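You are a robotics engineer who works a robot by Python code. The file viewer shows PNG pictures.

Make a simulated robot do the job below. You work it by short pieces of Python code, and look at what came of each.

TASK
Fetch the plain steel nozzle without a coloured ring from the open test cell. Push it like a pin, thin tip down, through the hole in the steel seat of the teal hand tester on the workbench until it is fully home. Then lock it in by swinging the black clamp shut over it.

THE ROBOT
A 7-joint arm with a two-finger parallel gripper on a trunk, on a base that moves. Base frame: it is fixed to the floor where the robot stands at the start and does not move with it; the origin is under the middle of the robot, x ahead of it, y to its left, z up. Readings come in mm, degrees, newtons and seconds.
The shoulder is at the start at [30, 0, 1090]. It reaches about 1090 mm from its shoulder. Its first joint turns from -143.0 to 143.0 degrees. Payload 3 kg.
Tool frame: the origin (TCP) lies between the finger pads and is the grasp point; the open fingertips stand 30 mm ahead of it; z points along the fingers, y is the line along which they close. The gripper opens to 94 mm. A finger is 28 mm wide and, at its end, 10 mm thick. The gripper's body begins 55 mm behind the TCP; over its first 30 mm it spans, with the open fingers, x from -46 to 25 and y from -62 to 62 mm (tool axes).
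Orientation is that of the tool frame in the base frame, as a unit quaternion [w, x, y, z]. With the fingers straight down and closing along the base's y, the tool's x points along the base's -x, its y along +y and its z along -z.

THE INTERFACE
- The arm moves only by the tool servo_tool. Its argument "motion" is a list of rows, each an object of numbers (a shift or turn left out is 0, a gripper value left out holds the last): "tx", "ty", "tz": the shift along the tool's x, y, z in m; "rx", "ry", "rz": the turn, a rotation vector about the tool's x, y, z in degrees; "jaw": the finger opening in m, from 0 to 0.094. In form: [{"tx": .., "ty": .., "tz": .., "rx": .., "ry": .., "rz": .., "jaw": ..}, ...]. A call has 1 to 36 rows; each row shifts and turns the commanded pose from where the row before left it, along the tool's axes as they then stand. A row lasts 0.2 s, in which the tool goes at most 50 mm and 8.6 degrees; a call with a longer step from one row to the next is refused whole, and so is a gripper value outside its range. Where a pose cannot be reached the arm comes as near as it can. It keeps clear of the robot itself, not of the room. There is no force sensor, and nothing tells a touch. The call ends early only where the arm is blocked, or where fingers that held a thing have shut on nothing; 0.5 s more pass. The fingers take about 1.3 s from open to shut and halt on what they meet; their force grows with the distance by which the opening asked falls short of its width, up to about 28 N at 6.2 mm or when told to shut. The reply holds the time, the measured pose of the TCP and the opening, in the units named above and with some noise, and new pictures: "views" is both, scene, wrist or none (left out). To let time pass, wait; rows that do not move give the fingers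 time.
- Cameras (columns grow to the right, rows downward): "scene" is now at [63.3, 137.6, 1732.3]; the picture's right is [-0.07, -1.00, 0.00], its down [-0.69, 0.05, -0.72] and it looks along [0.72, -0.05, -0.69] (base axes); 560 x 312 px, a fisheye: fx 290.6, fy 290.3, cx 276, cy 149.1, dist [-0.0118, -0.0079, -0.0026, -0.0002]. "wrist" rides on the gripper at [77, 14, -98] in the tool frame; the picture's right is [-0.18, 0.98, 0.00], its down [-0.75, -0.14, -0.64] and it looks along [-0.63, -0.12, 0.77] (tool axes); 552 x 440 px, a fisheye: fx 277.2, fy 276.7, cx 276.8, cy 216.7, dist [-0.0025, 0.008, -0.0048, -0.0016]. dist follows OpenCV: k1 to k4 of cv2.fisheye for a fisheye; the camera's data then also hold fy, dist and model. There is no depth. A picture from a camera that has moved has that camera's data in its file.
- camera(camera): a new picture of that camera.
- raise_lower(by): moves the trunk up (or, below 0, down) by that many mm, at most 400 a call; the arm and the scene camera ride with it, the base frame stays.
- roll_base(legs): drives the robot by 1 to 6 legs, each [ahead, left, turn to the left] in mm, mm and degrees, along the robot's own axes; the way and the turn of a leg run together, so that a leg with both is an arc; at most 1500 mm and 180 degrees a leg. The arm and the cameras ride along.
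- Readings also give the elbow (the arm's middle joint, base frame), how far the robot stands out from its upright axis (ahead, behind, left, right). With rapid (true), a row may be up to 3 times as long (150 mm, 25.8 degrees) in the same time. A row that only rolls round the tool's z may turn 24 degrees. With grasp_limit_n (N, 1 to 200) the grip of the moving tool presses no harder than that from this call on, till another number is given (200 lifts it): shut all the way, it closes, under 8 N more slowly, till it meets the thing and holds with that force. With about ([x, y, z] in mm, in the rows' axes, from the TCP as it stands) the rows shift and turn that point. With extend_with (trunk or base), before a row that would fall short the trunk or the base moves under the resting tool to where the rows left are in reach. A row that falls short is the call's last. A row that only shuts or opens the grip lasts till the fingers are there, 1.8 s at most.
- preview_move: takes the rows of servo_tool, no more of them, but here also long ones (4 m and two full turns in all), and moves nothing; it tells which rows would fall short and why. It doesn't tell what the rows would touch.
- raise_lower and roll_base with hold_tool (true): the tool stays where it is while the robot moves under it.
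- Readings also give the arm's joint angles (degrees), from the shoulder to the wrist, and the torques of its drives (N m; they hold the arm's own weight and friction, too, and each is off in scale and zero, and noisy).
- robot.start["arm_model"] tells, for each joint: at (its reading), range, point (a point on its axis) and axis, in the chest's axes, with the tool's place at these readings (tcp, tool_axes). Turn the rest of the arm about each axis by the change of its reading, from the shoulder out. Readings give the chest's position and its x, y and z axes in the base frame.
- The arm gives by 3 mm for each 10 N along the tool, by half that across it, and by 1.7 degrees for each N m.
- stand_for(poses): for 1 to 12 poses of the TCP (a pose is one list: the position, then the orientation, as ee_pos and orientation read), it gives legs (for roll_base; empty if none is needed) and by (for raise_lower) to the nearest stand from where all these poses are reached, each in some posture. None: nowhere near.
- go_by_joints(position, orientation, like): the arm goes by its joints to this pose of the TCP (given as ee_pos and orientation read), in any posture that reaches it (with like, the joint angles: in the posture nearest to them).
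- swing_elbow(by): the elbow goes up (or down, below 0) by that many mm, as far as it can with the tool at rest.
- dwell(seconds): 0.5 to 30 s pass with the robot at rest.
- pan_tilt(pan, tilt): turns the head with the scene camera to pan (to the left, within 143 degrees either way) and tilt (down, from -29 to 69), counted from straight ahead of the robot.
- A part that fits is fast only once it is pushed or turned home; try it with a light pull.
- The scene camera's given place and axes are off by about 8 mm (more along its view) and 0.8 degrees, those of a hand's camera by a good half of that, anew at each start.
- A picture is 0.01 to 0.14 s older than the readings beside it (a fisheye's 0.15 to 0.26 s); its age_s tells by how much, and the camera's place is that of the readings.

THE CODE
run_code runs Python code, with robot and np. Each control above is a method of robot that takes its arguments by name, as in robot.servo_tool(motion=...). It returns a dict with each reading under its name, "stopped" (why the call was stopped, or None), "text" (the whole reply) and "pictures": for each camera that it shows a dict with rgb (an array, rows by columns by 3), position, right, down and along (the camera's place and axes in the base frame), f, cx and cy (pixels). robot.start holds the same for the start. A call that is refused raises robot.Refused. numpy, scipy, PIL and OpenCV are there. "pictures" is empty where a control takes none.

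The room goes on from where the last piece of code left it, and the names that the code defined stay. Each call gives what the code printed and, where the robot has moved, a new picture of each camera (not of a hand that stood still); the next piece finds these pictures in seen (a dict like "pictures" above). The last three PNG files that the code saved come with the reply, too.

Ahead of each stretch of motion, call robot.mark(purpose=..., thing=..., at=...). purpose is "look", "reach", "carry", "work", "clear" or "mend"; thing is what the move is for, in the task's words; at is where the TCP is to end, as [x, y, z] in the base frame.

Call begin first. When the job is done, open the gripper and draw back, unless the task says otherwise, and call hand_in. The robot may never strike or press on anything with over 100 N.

Request:
begin()

```text
The code runs in /workdir/runs/start0.
time_s: 0.0
ee_pos: [482.6, 300.1, 1180.6]
orientation: [-0.001, 0.0, 1.0, 0.0]
opening: 94.0
joint angles: [-35.0, 11.4, 1.4, 19.1, -2.5, 23.1, 34.3]
joint torques: [-1.22, -13.6, 0.02, -8.48, 0.01, -0.05, -0.02]
elbow: [316.7, 186.2, 1530.6]
trunk travel left (down, up): [-182.0, 208.0]
robot x, y, heading: [-2.2, 0.2, -0.0]
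stands out: [552.0, 265.0, 366.0, 235.0]
chest position: [2.3, 2.6, 1173.8]
chest axes: [[1.0, 0.0, -0.0021], [0.0, 1.0, -0.0024], [0.0021, 0.0024, 1.0]]
head pan, tilt: [-4.2, 43.8]
at 0 s; pictures: scene, wrist
```

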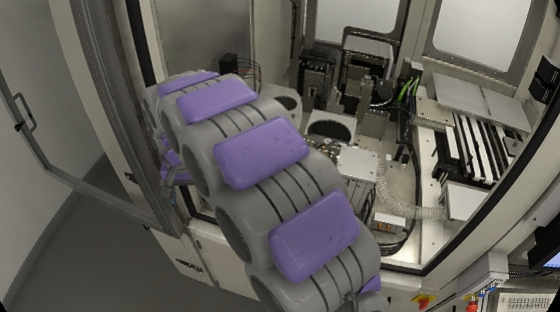

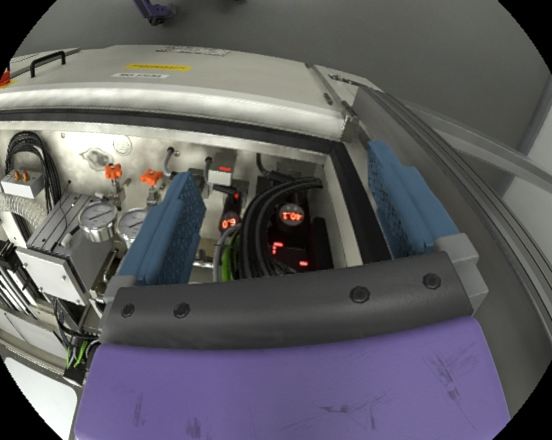

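```python
import cv2, json
from PIL import Image
s=robot.start
print({k:v for k,v in s.items() if k not in('pictures','text')})
for k,p in s['pictures'].items():
    print(k,{a:b for a,b in p.items() if a!='rgb'})
def save(p,name,scale=3,crop=None):
    im=p['rgb'] if isinstance(p,dict) else p
    if crop: im=im[crop[1]:crop[3],crop[0]:crop[2]]
    im=cv2.resize(im,None,fx=scale,fy=scale,interpolation=cv2.INTER_CUBIC)
    Image.fromarray(im).save(name)
save(s['pictures']['scene'],'a.png')
save(s['pictures']['wrist'],'b.png',2.5)
```

```text
{'stopped': None, 'time_s': 0.0, 'ee_pos': [482.6, 300.1, 1180.6], 'orientation': [-0.001, 0.0, 1.0, 0.0], 'opening': 94.0, 'joint angles': [-35.0, 11.4, 1.4, 19.1, -2.5, 23.1, 34.3], 'joint torques': [-1.22, -13.6, 0.02, -8.48, 0.01, -0.05, -0.02], 'elbow': [316.7, 186.2, 1530.6], 'trunk travel left (down, up)': [-182.0, 208.0], 'robot x, y, heading': [-2.2, 0.2, -0.0], 'stands out': [552.0, 265.0, 366.0, 235.0], 'chest position': [2.3, 2.6, 1173.8], 'chest axes': [[1.0, 0.0, -0.0021], [0.0, 1.0, -0.0024], [0.0021, 0.0024, 1.0]], 'head pan, tilt': [-4.2, 43.8], 'arm_model': {'at': [-35.04, 11.4, 1.44, 19.1, -2.5, 23.1, 34.28], 'range': [[-141.0, 141.0], [-24.0, 37.0], [-36.0, 36.0], [-17.0, 37.0], [-164.0, 164.0], [-39.0, 39.0], [-172.0, 172.0]], 'point': [[27.7, -2.6, -84.1], [59.9, 19.8, 130.7], [123.4, 62.1, 243.7], [314.6, 182.4, 360.2], [367.4, 218.4, 336.4], [477.6, 293.8, 205.6], [477.8, 294.1, 145.6]], 'axis': [[0.0021, 0.0024, -1.0], [-1.7225, 2.4562, 0.0023], [1.3568, 0.9525, -1.1189], [-2.2016, 3.3353, 0.1698], [0.7739, 0.5286, -0.3489], [-1.6907, 2.4782, 0.0046], [0.003, 0.0039, -1.0]], 'slides': [False, False, False, False, False, False, False], 'tcp': [478.2, 294.6, 10.6], 'tool_axes': [[-1.0, -0.0003, -0.003], [-0.0003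, 1.0, 0.0039], [0.003, 0.0039, -1.0]]}}
scene {'position': array([  63.3,  137.6, 1732.3]), 'right': array([-0.073 , -0.9973,  0.0026]), 'down': array([-0.6913,  0.0487, -0.7209]), 'along': array([ 0.7188, -0.0544, -0.693 ]), 'f': 290.6, 'cx': 276.0, 'cy': 149.1, 'fy': 290.3, 'dist': array([-0.0118, -0.0079, -0.0026, -0.0002]), 'model': 'fisheye', 'age_s': 0.199}
wrist {'position': array([ 406.3,  315.1, 1277.9]), 'right': array([ 1.829e-01,  9.832e-01, -9.000e-04]), 'down': array([ 0.755 , -0.1398,  0.6407]), 'along': array([ 0.6298, -0.1178, -0.7678]), 'f': 277.2, 'cx': 276.8, 'cy': 216.7, 'fy': 276.7, 'dist': array([-0.0025,  0.008 , -0.0048, -0.0016]), 'model': 'fisheye', 'age_s': 0.182}
at 0 s; pictures: a.png, b.png
```

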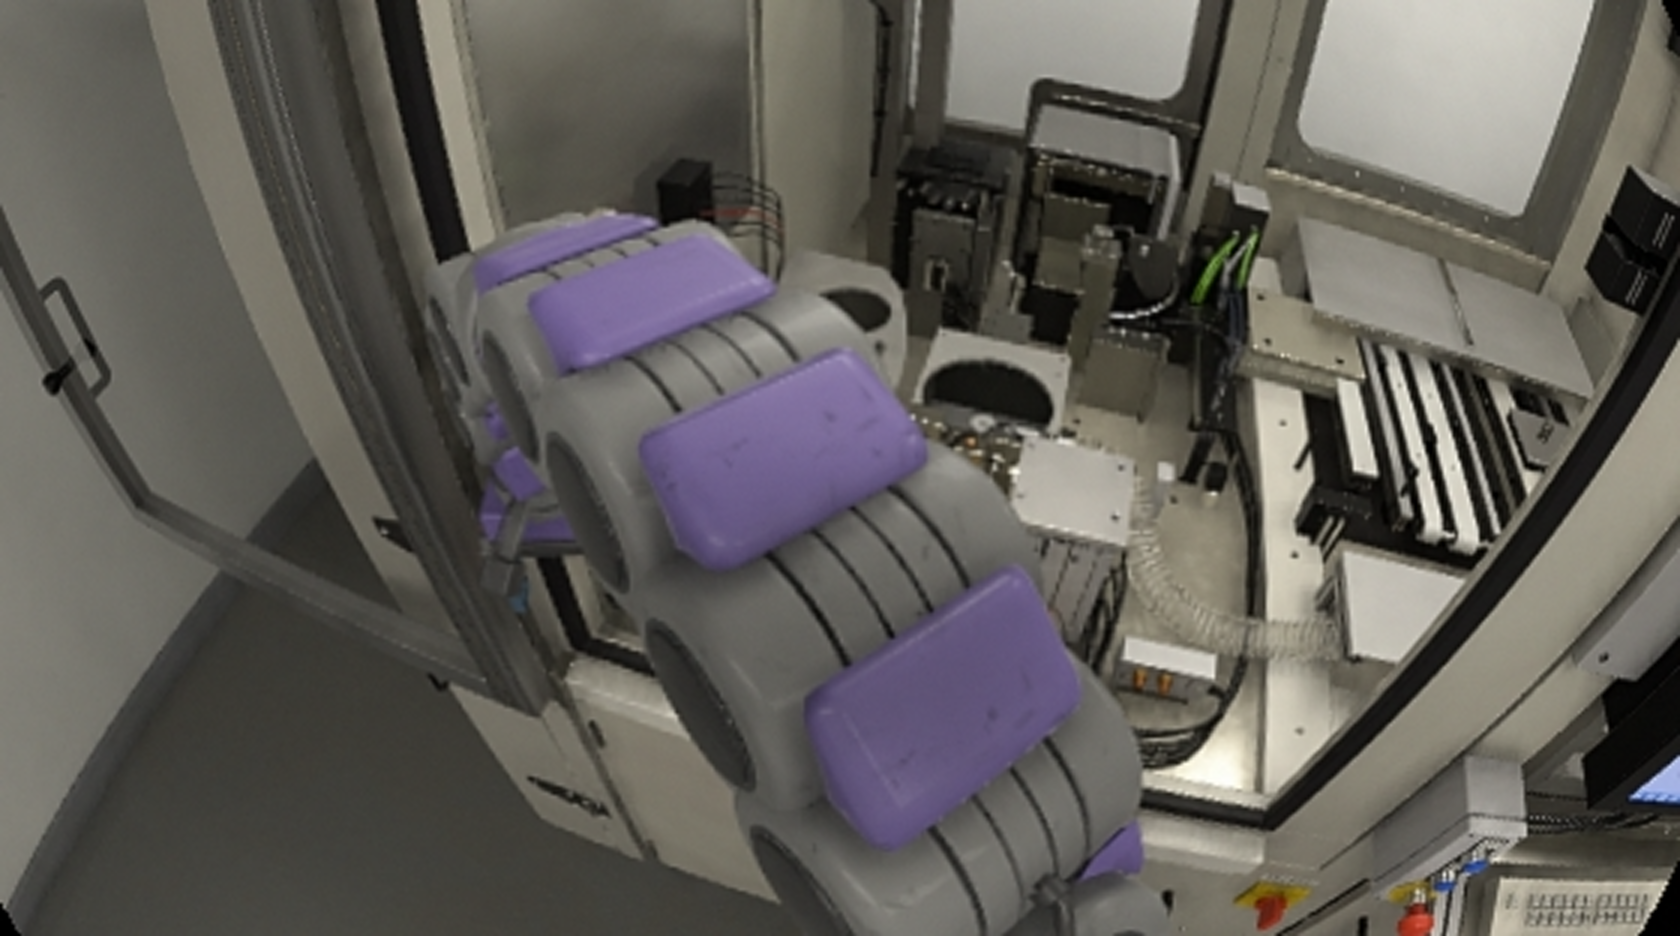

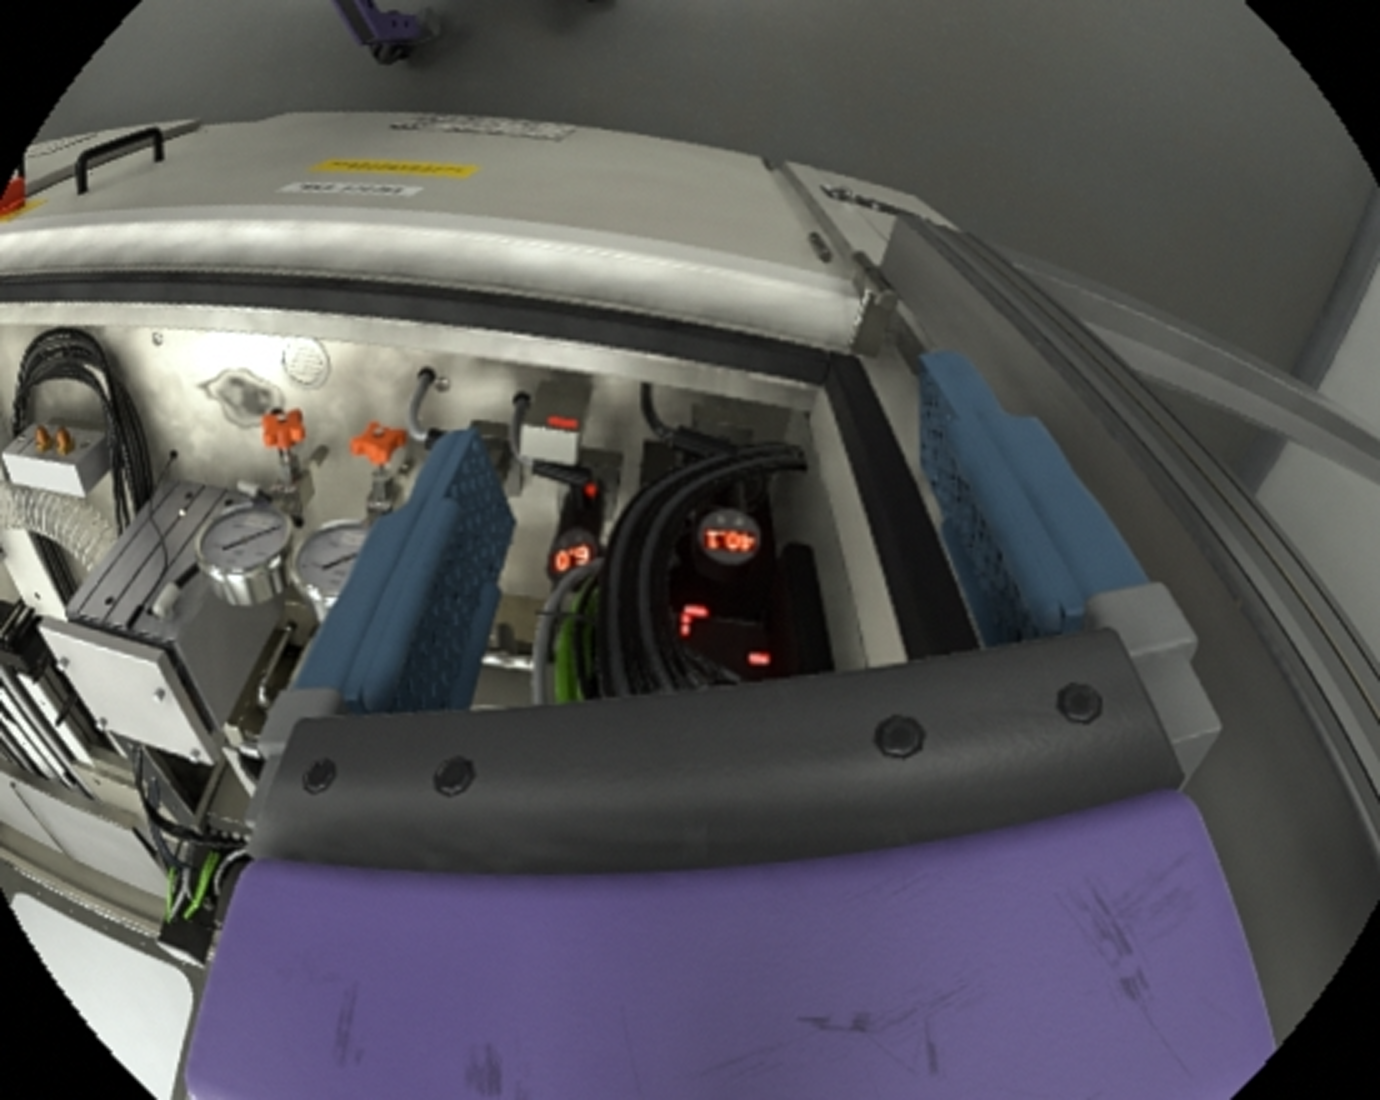

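```python
robot.mark(purpose="look",thing="workbench and test cell",at=s['ee_pos'])
P={}
P['s0']=s['pictures']['scene'];P['w0']=s['pictures']['wrist']
r=robot.pan_tilt(pan=-70,tilt=30);P['s1']=r['pictures']['scene'];save(P['s1'],'a.png')
r=robot.pan_tilt(pan=-140,tilt=30);P['s2']=r['pictures']['scene'];save(P['s2'],'b.png')
print(r['text'])
```

```text
time_s: 3.6
ee_pos: [482.8, 300.4, 1180.9]
orientation: [-0.001, 0.0, 1.0, 0.0]
opening: 94.0
joint angles: [-35.1, 11.4, 1.4, 19.0, -2.5, 23.2, 34.3]
joint torques: [-1.09, -13.72, 0.3, -7.75, 0.05, 0.08, -0.1]
elbow: [316.7, 186.2, 1530.6]
trunk travel left (down, up): [-182.0, 208.0]
robot x, y, heading: [-2.2, 0.2, -0.0]
stands out: [552.0, 265.0, 367.0, 235.0]
chest position: [2.2, 2.6, 1173.8]
chest axes: [[1.0, 0.0, -0.002], [0.0, 1.0, -0.0024], [0.002, 0.0024, 1.0]]
head pan, tilt: [-140.0, 30.1]
at 4 s; pictures: scene, wrist, a.png, b.png
```

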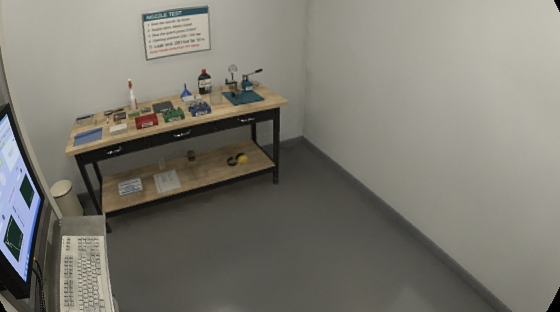

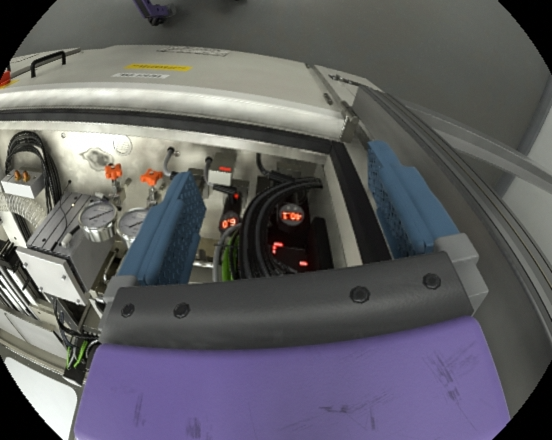

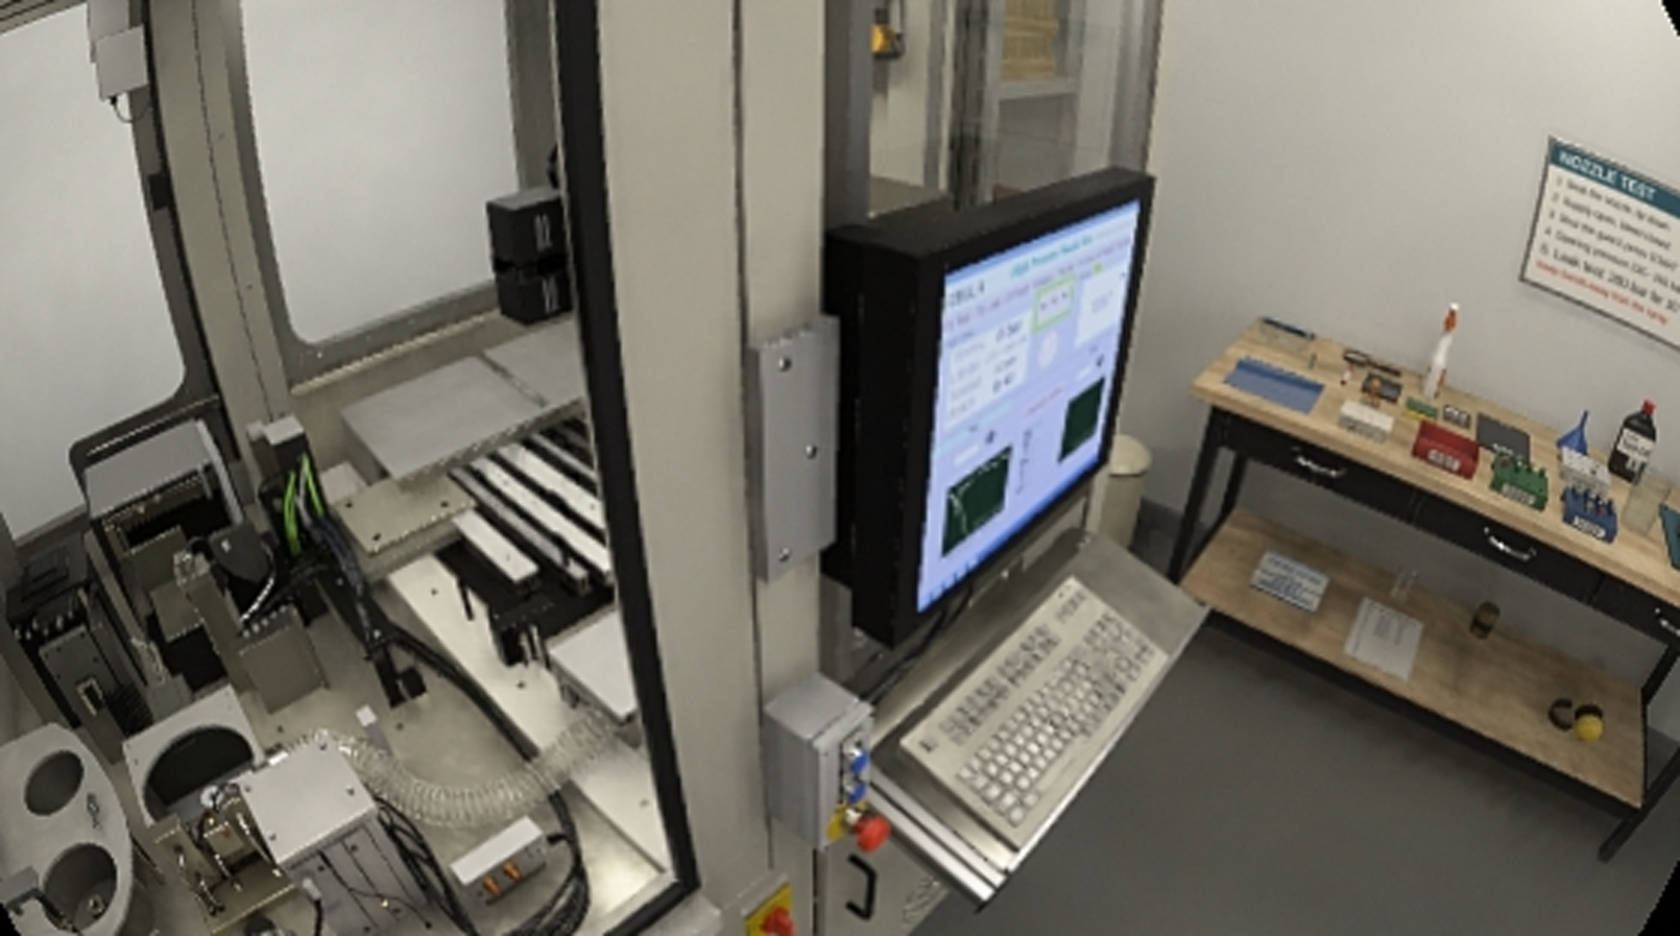

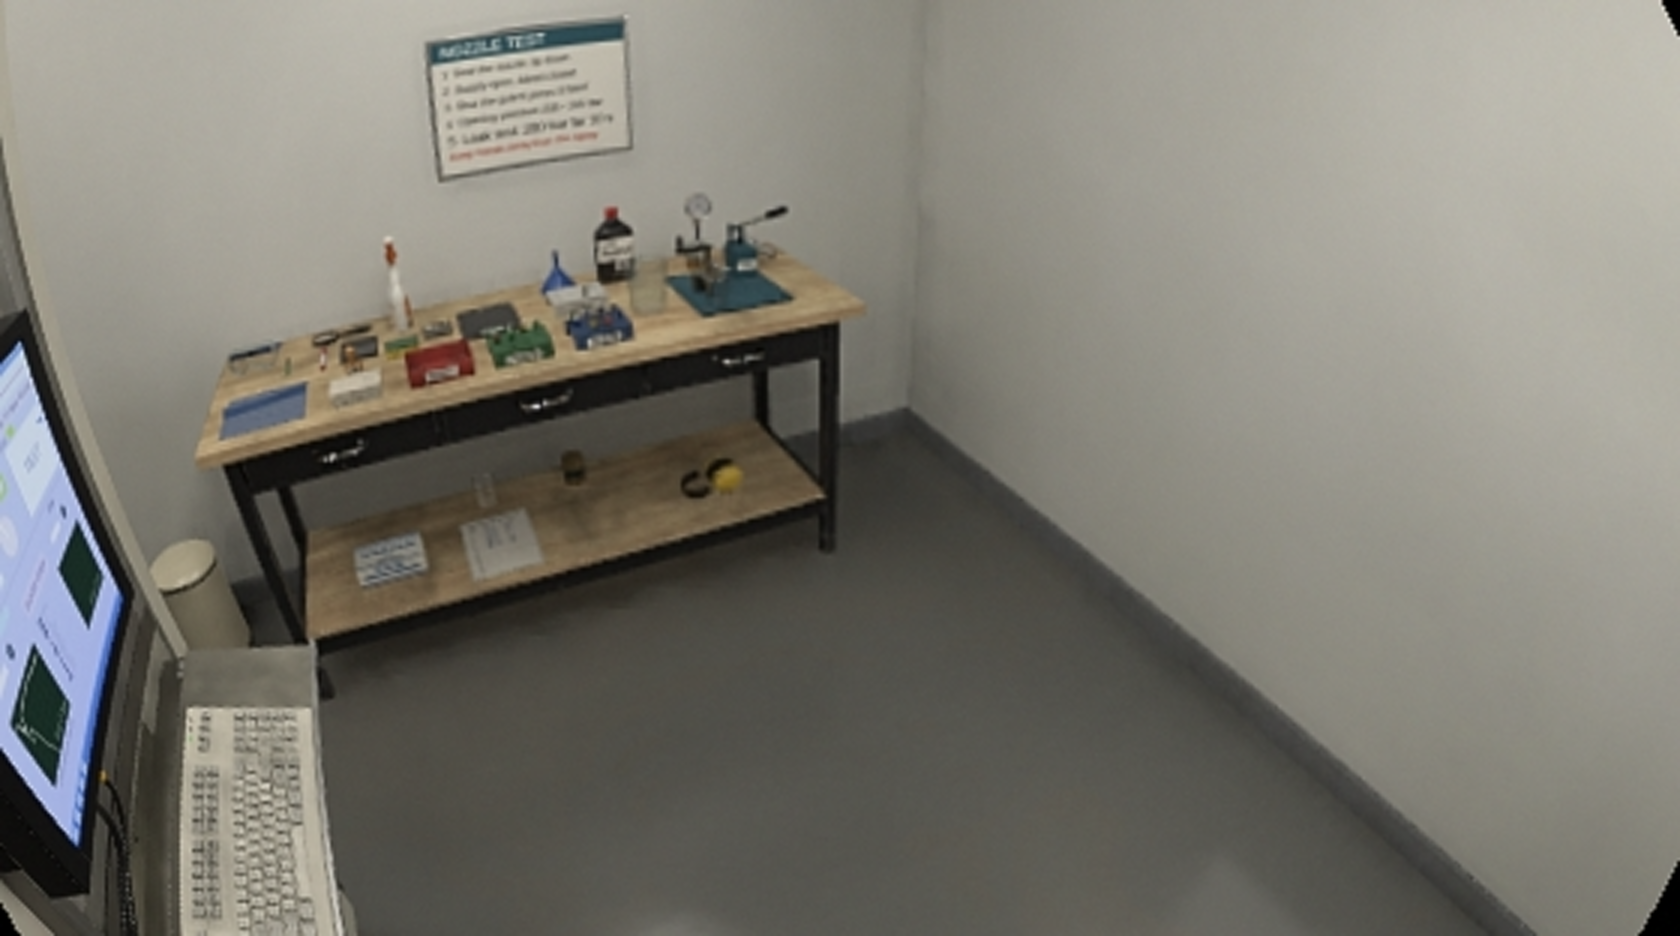

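```python
for k in ['s0','s1','s2']: print(P[k]['position'])
robot.mark(purpose="look",thing="plain steel nozzle",at=s['ee_pos'])
r=robot.pan_tilt(pan=-42,tilt=50);P['s3']=r['pictures']['scene'];save(P['s3'],'a.png')
print(P['s3']['position'])
```

```text
[  63.3  137.6 1732.3]
[   7.7   50.6 1755.4]
[-102.6   80.2 1755.6]
[  35.7   88.  1723. ]
at 6 s; pictures: scene, wrist, a.png
```

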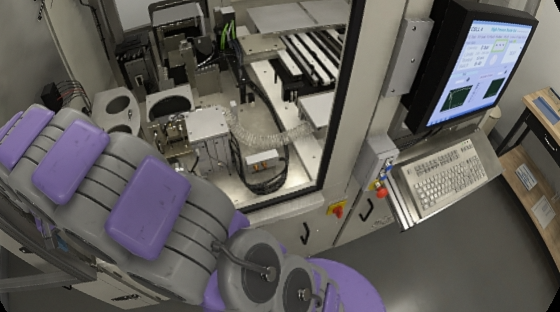

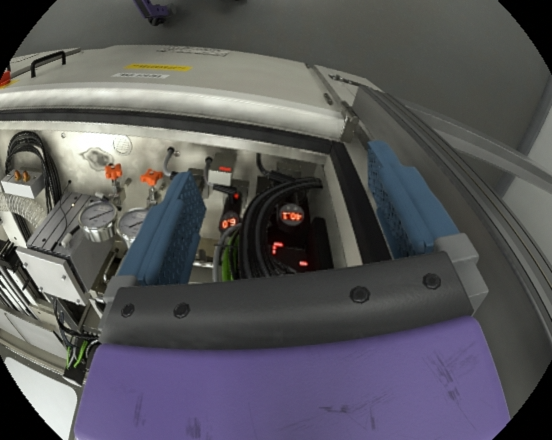

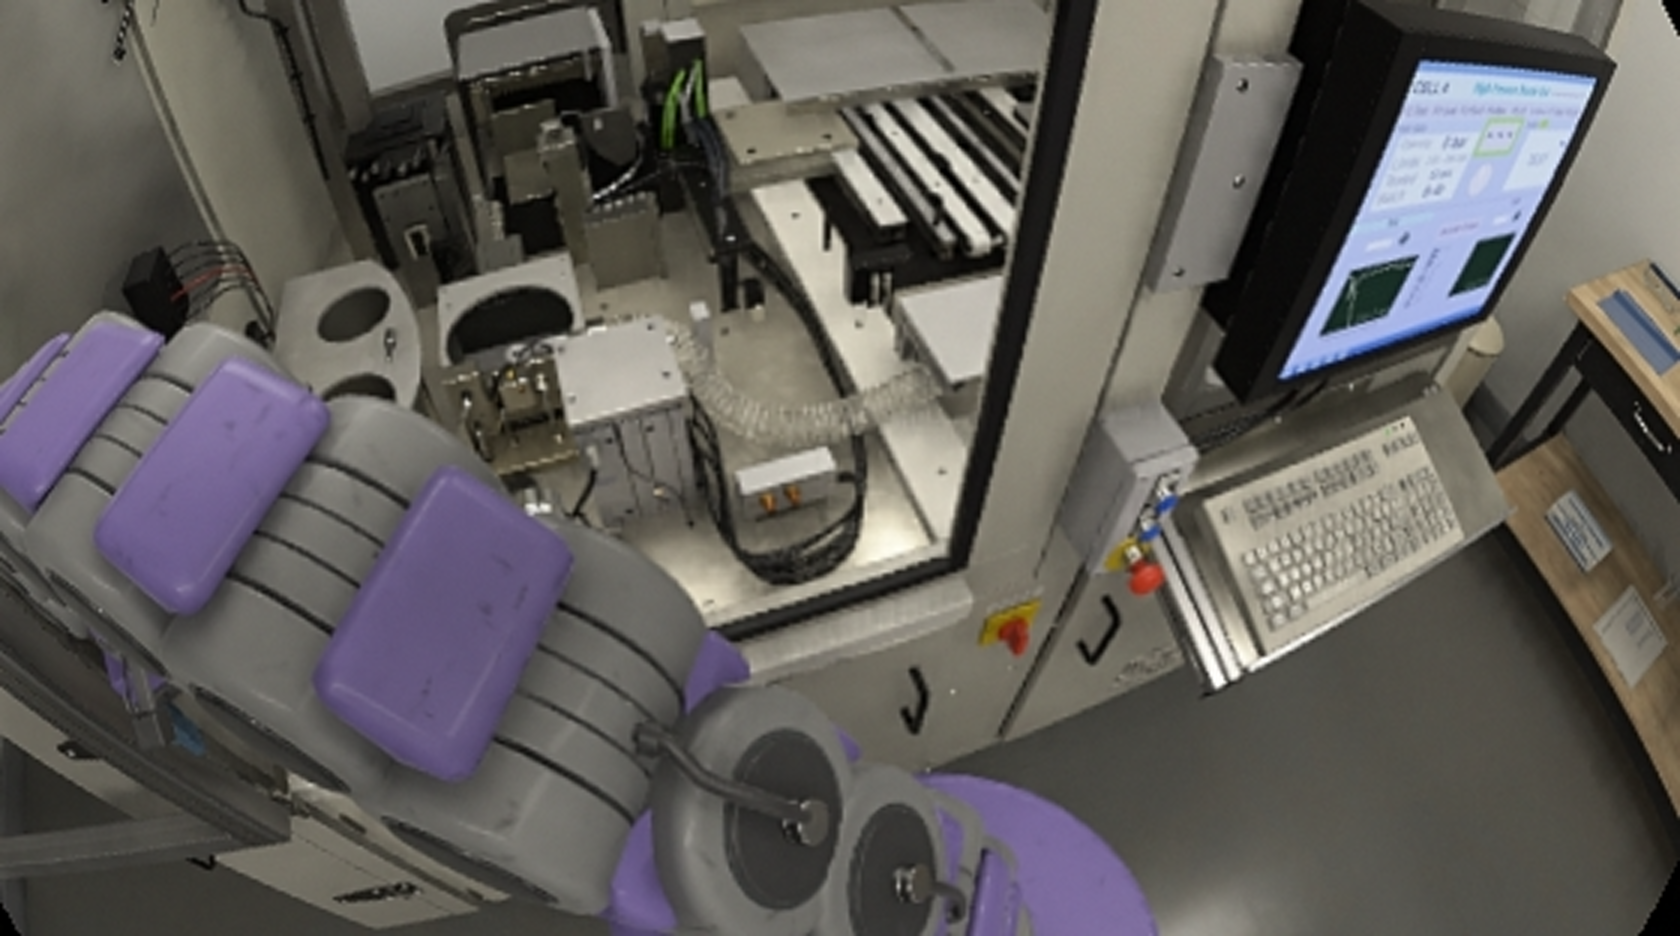

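```python
def avg(cam,n=6):
    ps=[robot.camera(camera=cam)['pictures'][cam] for _ in range(n)]
    p=dict(ps[-1]); p['f32']=np.mean([q['rgb'].astype(np.float32) for q in ps],0); p['rgb']=p['f32'].round().astype(np.uint8)
    for k in ['position','right','down','along']: p[k]=np.mean([q[k] for q in ps],0)
    return p
P['s3']=avg('scene')
save(P['s3'],'a.png',9,(80,70,240,180))
save(P['s1'],'b.png',9,(0,215,150,312))
def KD(p): return np.array([[p['f'],0,p['cx']],[0,p['fy'],p['cy']],[0,0,1.]]),np.array(p['dist'],float)
def RM(p):
    M=np.array([p['right'],p['down'],p['along']]).T
    u,_,v=np.linalg.svd(M); return u@v
def ray(p,u,v):
    x=(u-p['cx'])/p['f'];y=(v-p['cy'])/p['fy'];td=np.hypot(x,y);k=p['dist'];t=td
    for _ in range(20): t=td/(1+k[0]*t**2+k[1]*t**4+k[2]*t**6+k[3]*t**8)
    d=np.array([np.sin(t)*x/max(td,1e-9),np.sin(t)*y/max(td,1e-9),np.cos(t)])
    return RM(p)@d
def proj(p,X):
    X=np.atleast_2d(np.array(X,float)); c=(X-p['position'])@RM(p)
    rr=np.hypot(c[:,0],c[:,1]);t=np.arctan2(rr,c[:,2]);k=p['dist']
    td=t*(1+k[0]*t**2+k[1]*t**4+k[2]*t**6+k[3]*t**8)
    return np.squeeze(np.c_[p['cx']+p['f']*td*c[:,0]/rr,p['cy']+p['fy']*td*c[:,1]/rr])
def onz(p,u,v,z):
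    d=ray(p,u,v);return p['position']+d*(z-p['position'][2])/d[2]
def tri(obs):
    A=np.zeros((3,3));b=np.zeros(3)
    for p,u,v in obs:
        d=ray(p,u,v);M=np.eye(3)-np.outer(d,d);A+=M;b+=M@p['position']
    X=np.linalg.solve(A,b)
    return X,[np.round(proj(p,X)-[u,v],1) for p,u,v in obs]
def px(x,y,sc,crop=(0,0)): return ((x+.5)/sc-.5+crop[0],(y+.5)/sc-.5+crop[1])
np.set_printoptions(precision=2,suppress=True)
```

```text
at 6 s; pictures: a.png, b.png
```

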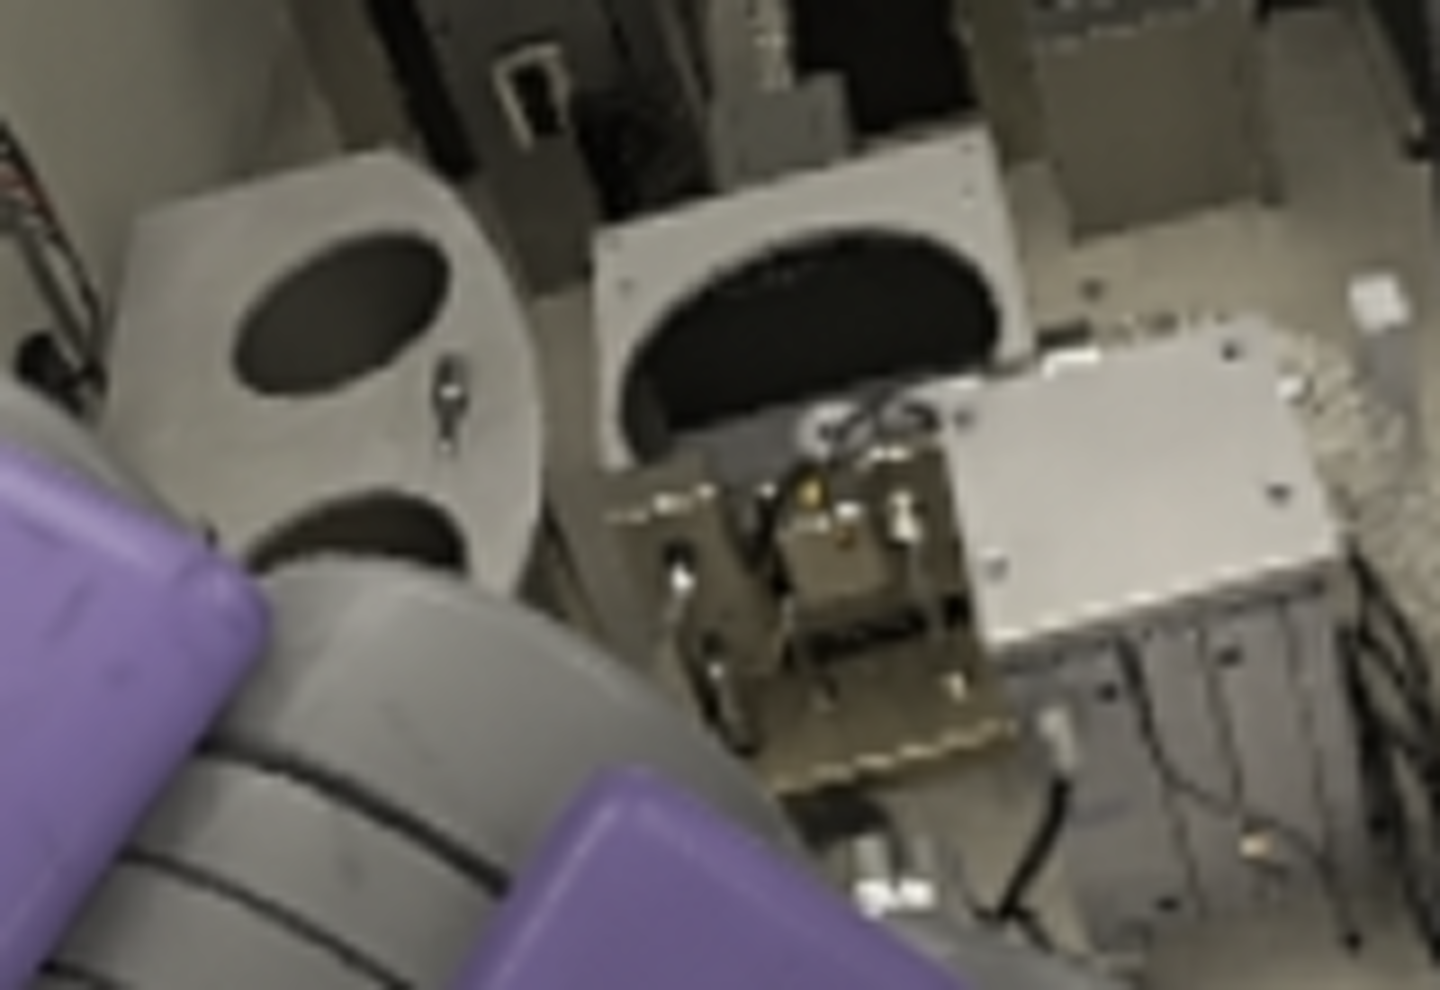

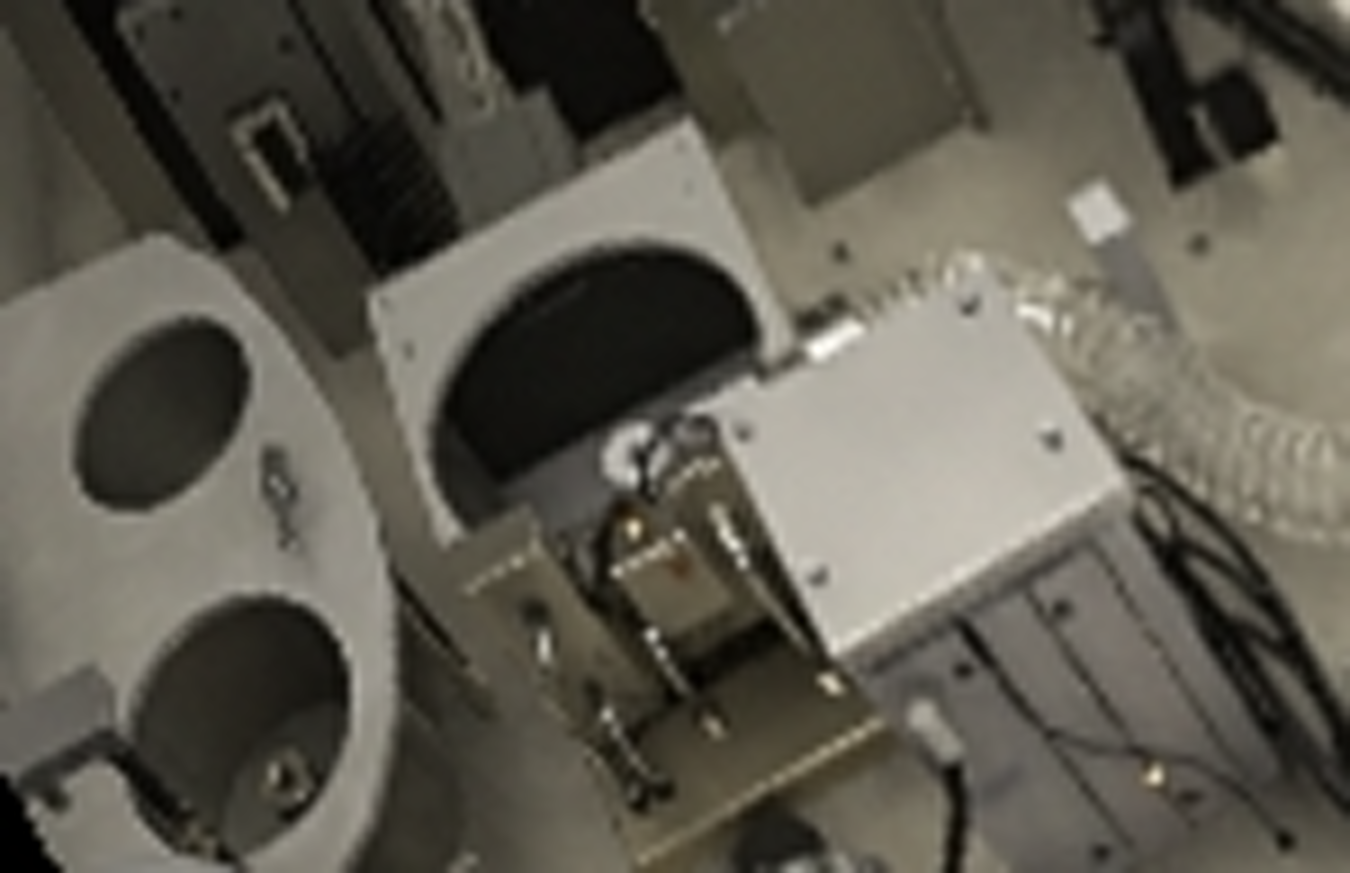

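```python
save(P['s0'],'a.png',9,(240,70,400,190))
P['w0']=avg('wrist')
save(P['w0'],'b.png',8,(0,170,180,330))
c3=(80,70);c1=(0,215)
for n,a,b in [('noz',(450,388),(280,487)),('hole',(343,312),(163,413)),('corner',(385,152),(160,235)),('screw',(1278,492),(1051,438)),('screw2',(1229,349),(967,304)),('scr3',(995,568),(819,574)),('sq',(985,125),(688,122))]:
    print(n,tri([(P['s3'],*px(*a,9,c3)),(P['s1'],*px(*b,9,c1))]))
```

```text
noz (array([1055.83,  -12.3 ,  971.87]), [array([0.6, 0.5]), array([-0.7, -0.4])])
hole (array([1230.55,    7.89,  924.83]), [array([0.5, 0.4]), array([-0.5, -0.3])])
corner (array([1390.51,  -64.71,  903.41]), [array([0.5, 0.4]), array([-0.5, -0.3])])
screw (array([ 732.95, -270.92,  962.43]), [array([-0., -0.]), array([0., 0.])])
screw2 (array([ 824.8 , -307.16,  959.4 ]), [array([0., 0.]), array([-0., -0.])])
scr3 (array([ 816.55, -170.42,  922.17]), [array([0.1, 0.2]), array([-0.1, -0.1])])
sq (array([1054.09, -309.77,  959.25]), [array([0.2, 0.2]), array([-0.2, -0.2])])
at 6 s; pictures: a.png, b.png
```

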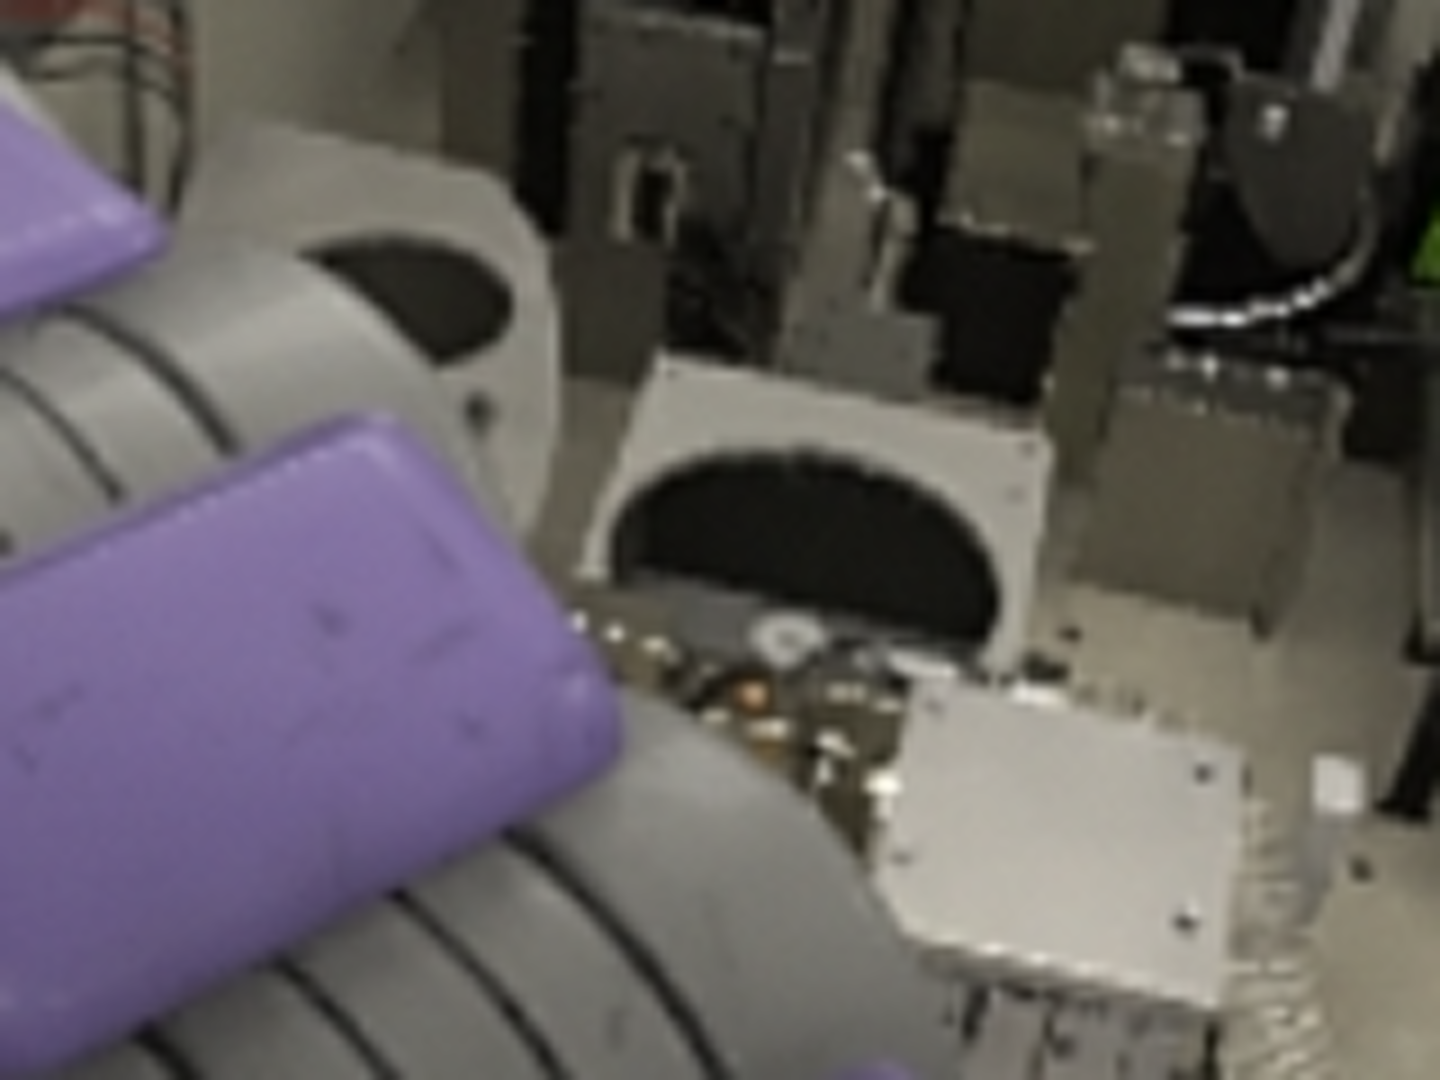

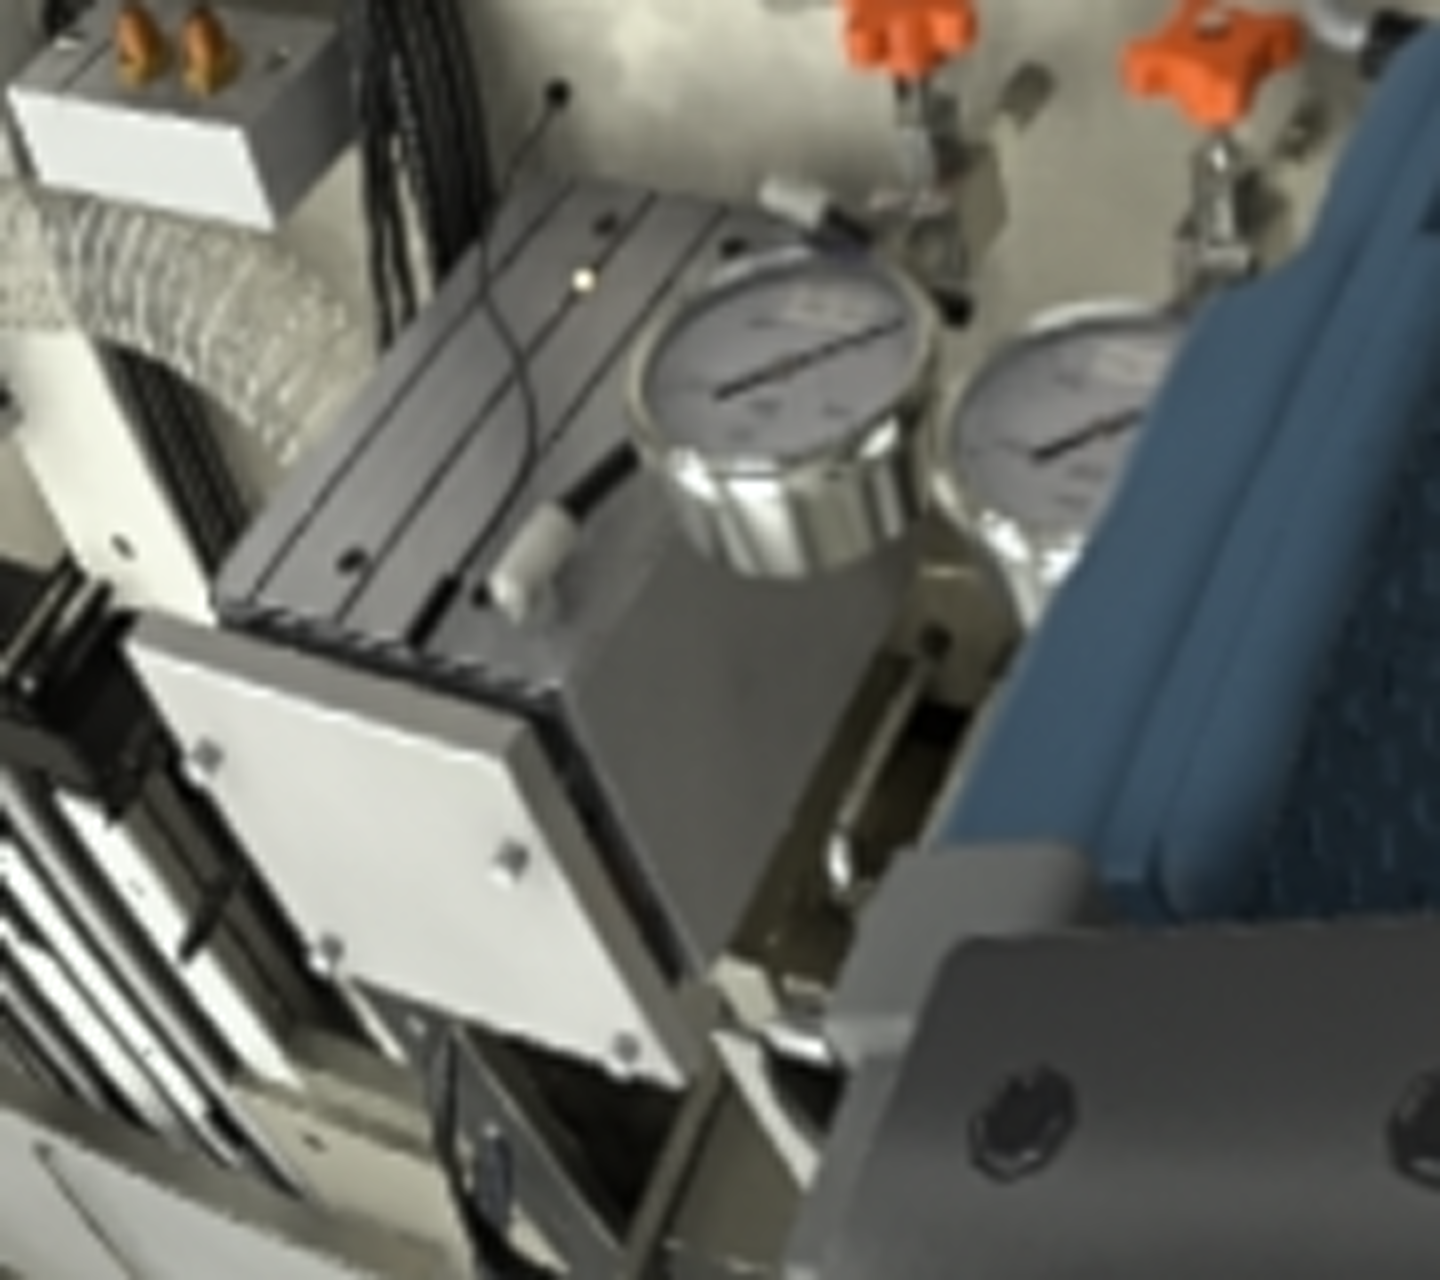

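```python
cw=(0,170);c0=(240,70)
for n,a,b,c,d in [('screw',(1278,492),(1051,438),(1186,921),(203,760)),('screw2',(1229,349),(967,304),(1203,772),(326,952)),('scr3',(995,568),(819,574),(900,855),(510,862)),('scr4',(962,415),(742,431),(934,705),(626,1052))]:
    print(n,tri([(P['s3'],*px(*a,9,c3)),(P['s1'],*px(*b,9,c1)),(P['s0'],*px(*c,9,c0)),(P['w0'],*px(*d,8,cw))]))
    print(n,tri([(P['s3'],*px(*a,9,c3)),(P['s1'],*px(*b,9,c1)),(P['s0'],*px(*c,9,c0))]))
for n,a,b,c in [('noz',(450,388),(280,487),(480,410)),('corner',(385,152),(160,235),(492,175)),('sq',(985,125),(688,122),(1050,432))]:
    print(n,tri([(P['s3'],*px(*a,9,c3)),(P['s1'],*px(*b,9,c1)),(P['s0'],*px(*c,9,c0))]))
# opening's lower-left corner of black seal
print('LL',tri([(P['s0'],*px(578,645,3)),(P['w0'],*px(838,362,2.5))]))
print('LR',tri([(P['s0'],*px(1270,822,3)),(P['s3'],*px(962,562,3)),(P['s1'],*px(692,885,3))]))
print('orange',tri([(P['s0'],*px(1140,680,3)),(P['w0'],*px(205,55,8,cw))]))
```

```text
screw (array([ 634.55, -222.28, 1059.33]), [array([0.9, 1.9]), array([0.3, 3.2]), array([ 2.6, -0.2]), array([1.5, 7.1])])
screw (array([ 708.31, -258.6 ,  983.78]), [array([0.3, 1. ]), array([0.4, 1.3]), array([ 0.8, -2.1])])
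screw2 (array([ 710.2 , -252.83, 1059.23]), [array([1.2, 2. ]), array([0.5, 3.1]), array([ 2.3, -0.7]), array([1.7, 6.6])])
screw2 (array([ 774.2 , -282.89, 1002.38]), [array([0.5, 1.1]), array([0.2, 1.5]), array([ 0.9, -2.4])])
scr3 (array([ 675.08, -124.93, 1058.32]), [array([1. , 1.8]), array([-0.2,  3.1]), array([3.1, 0. ]), array([2. , 7.3])])
scr3 (array([ 780.32, -158.67,  954.3 ]), [array([0.4, 1. ]), array([0.1, 1.1]), array([ 0.7, -1.9])])
scr4 (array([ 752.98, -155.84, 1057.77]), [array([1.1, 2.2]), array([0.3, 2.6]), array([ 2.6, -0.2]), array([2.3, 7.1])])
scr4 (array([ 835.18, -181.79,  987.56]), [array([0.3, 1.3]), array([0.1, 0.9]), array([ 0.8, -2. ])])
noz (array([1084.09,  -14.47,  951.48]), [array([0.5, 0.5]), array([-0.7, -0.6]), array([0. , 0.2])])
corner (array([1431.98,  -68.  ,  875.65]), [array([0.4, 0.9]), array([-0.4,  0. ]), array([ 0.3, -0.7])])
sq (array([1119.27, -332.63,  906.61]), [array([-0.1,  1.1]), array([0.1, 0.2]), array([ 0.6, -1.1])])
LL (array([ 531.  ,  349.2 , 1028.98]), [array([-0.5,  0.5]), array([-1.3,  1.6])])
LR (array([ 354.57, -426.79,  799.34]), [array([ 1.6, -2.4]), array([-0.6,  1.1]), array([1. , 1.4])])
orange (array([ 507.75, -246.15,  911.8 ]), [array([-0.2,  1.6]), array([-0.1,  2.6])])
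at 6 s; pictures: none, as the robot has not moved
```

```python
im=P['s2']['rgb'][55:125,185:295]
im=cv2.resize(im,None,fx=14,fy=14,interpolation=cv2.INTER_LANCZOS4)
im=(255*(im/255.)**0.75).astype(np.uint8)
Image.fromarray(im).save('a.png')
p=P['s2']
for n,(x,y) in dict(legR=(827,551),legL=(326,697),corner=(908,428),wall=(1500,935)).items(): print(n,onz(p,*px(x,y,3),0))
for z in (850,900,950):
  for n,(x,y) in dict(fr=(865,305),fl=(195,458),br=(775,243),t1=(703,315),t2=(793,298),t3=(667,277)).items(): print(z,n,onz(p,*px(x,y,3),z))
```

```text
legR [-1906.23 -1443.49     0.  ]
legL [ -324.23 -2078.01     0.  ]
corner [-2789.46 -1740.06     0.  ]
wall [-1650.65   960.62     0.  ]
850 fr [-2032.1 -1400.5   850. ]
850 fl [ -242.76 -2130.46   850.  ]
850 br [-2341.05 -2057.49   850.  ]
850 t1 [-1670.75 -1714.26   850.  ]
850 t2 [-1940.45 -1605.2    850.  ]
850 t3 [-1836.65 -2073.67   850.  ]
900 fr [-1925.57 -1318.75   900.  ]
900 fl [ -235.02 -2008.4    900.  ]
900 br [-2217.46 -1939.47   900.  ]
900 t1 [-1584.17 -1615.18   900.  ]
900 t2 [-1838.98 -1512.15   900.  ]
900 t3 [-1740.91 -1954.75   900.  ]
950 fr [-1819.04 -1237.     950.  ]
950 fl [ -227.28 -1886.35   950.  ]
950 br [-2093.87 -1821.44   950.  ]
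950 t1 [-1497.59 -1516.1    950.  ]
950 t2 [-1737.51 -1419.09   950.  ]
950 t3 [-1645.17 -1835.83   950.  ]
at 6 s; pictures: a.png
```

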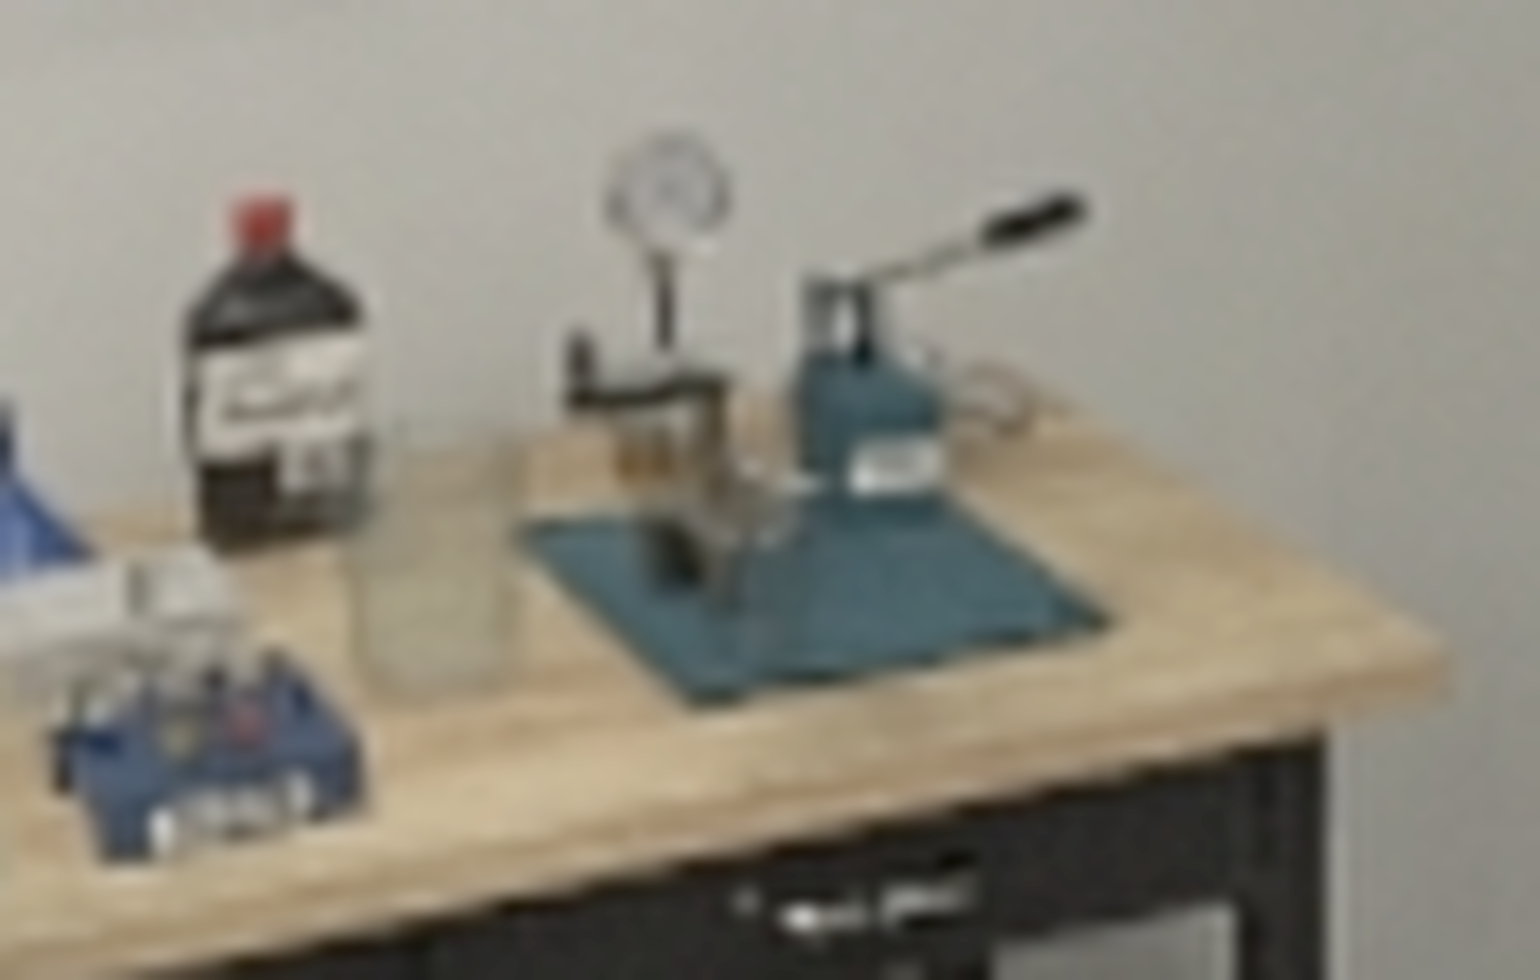

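```python
robot.mark(purpose="look",thing="test cell opening",at=s['ee_pos'])
r=robot.pan_tilt(pan=-22,tilt=14);P['s4']=avg('scene');save(P['s4'],'a.png')
print(P['s4']['position'])
print(proj(P['s4'],[950,0,1050]))
save(P['s4'],'b.png',10,(110,220,240,312))
```

```text
[  69.7  105.3 1783.8]
[214.25 281.06]
at 7 s; pictures: scene, wrist, a.png, b.png
```

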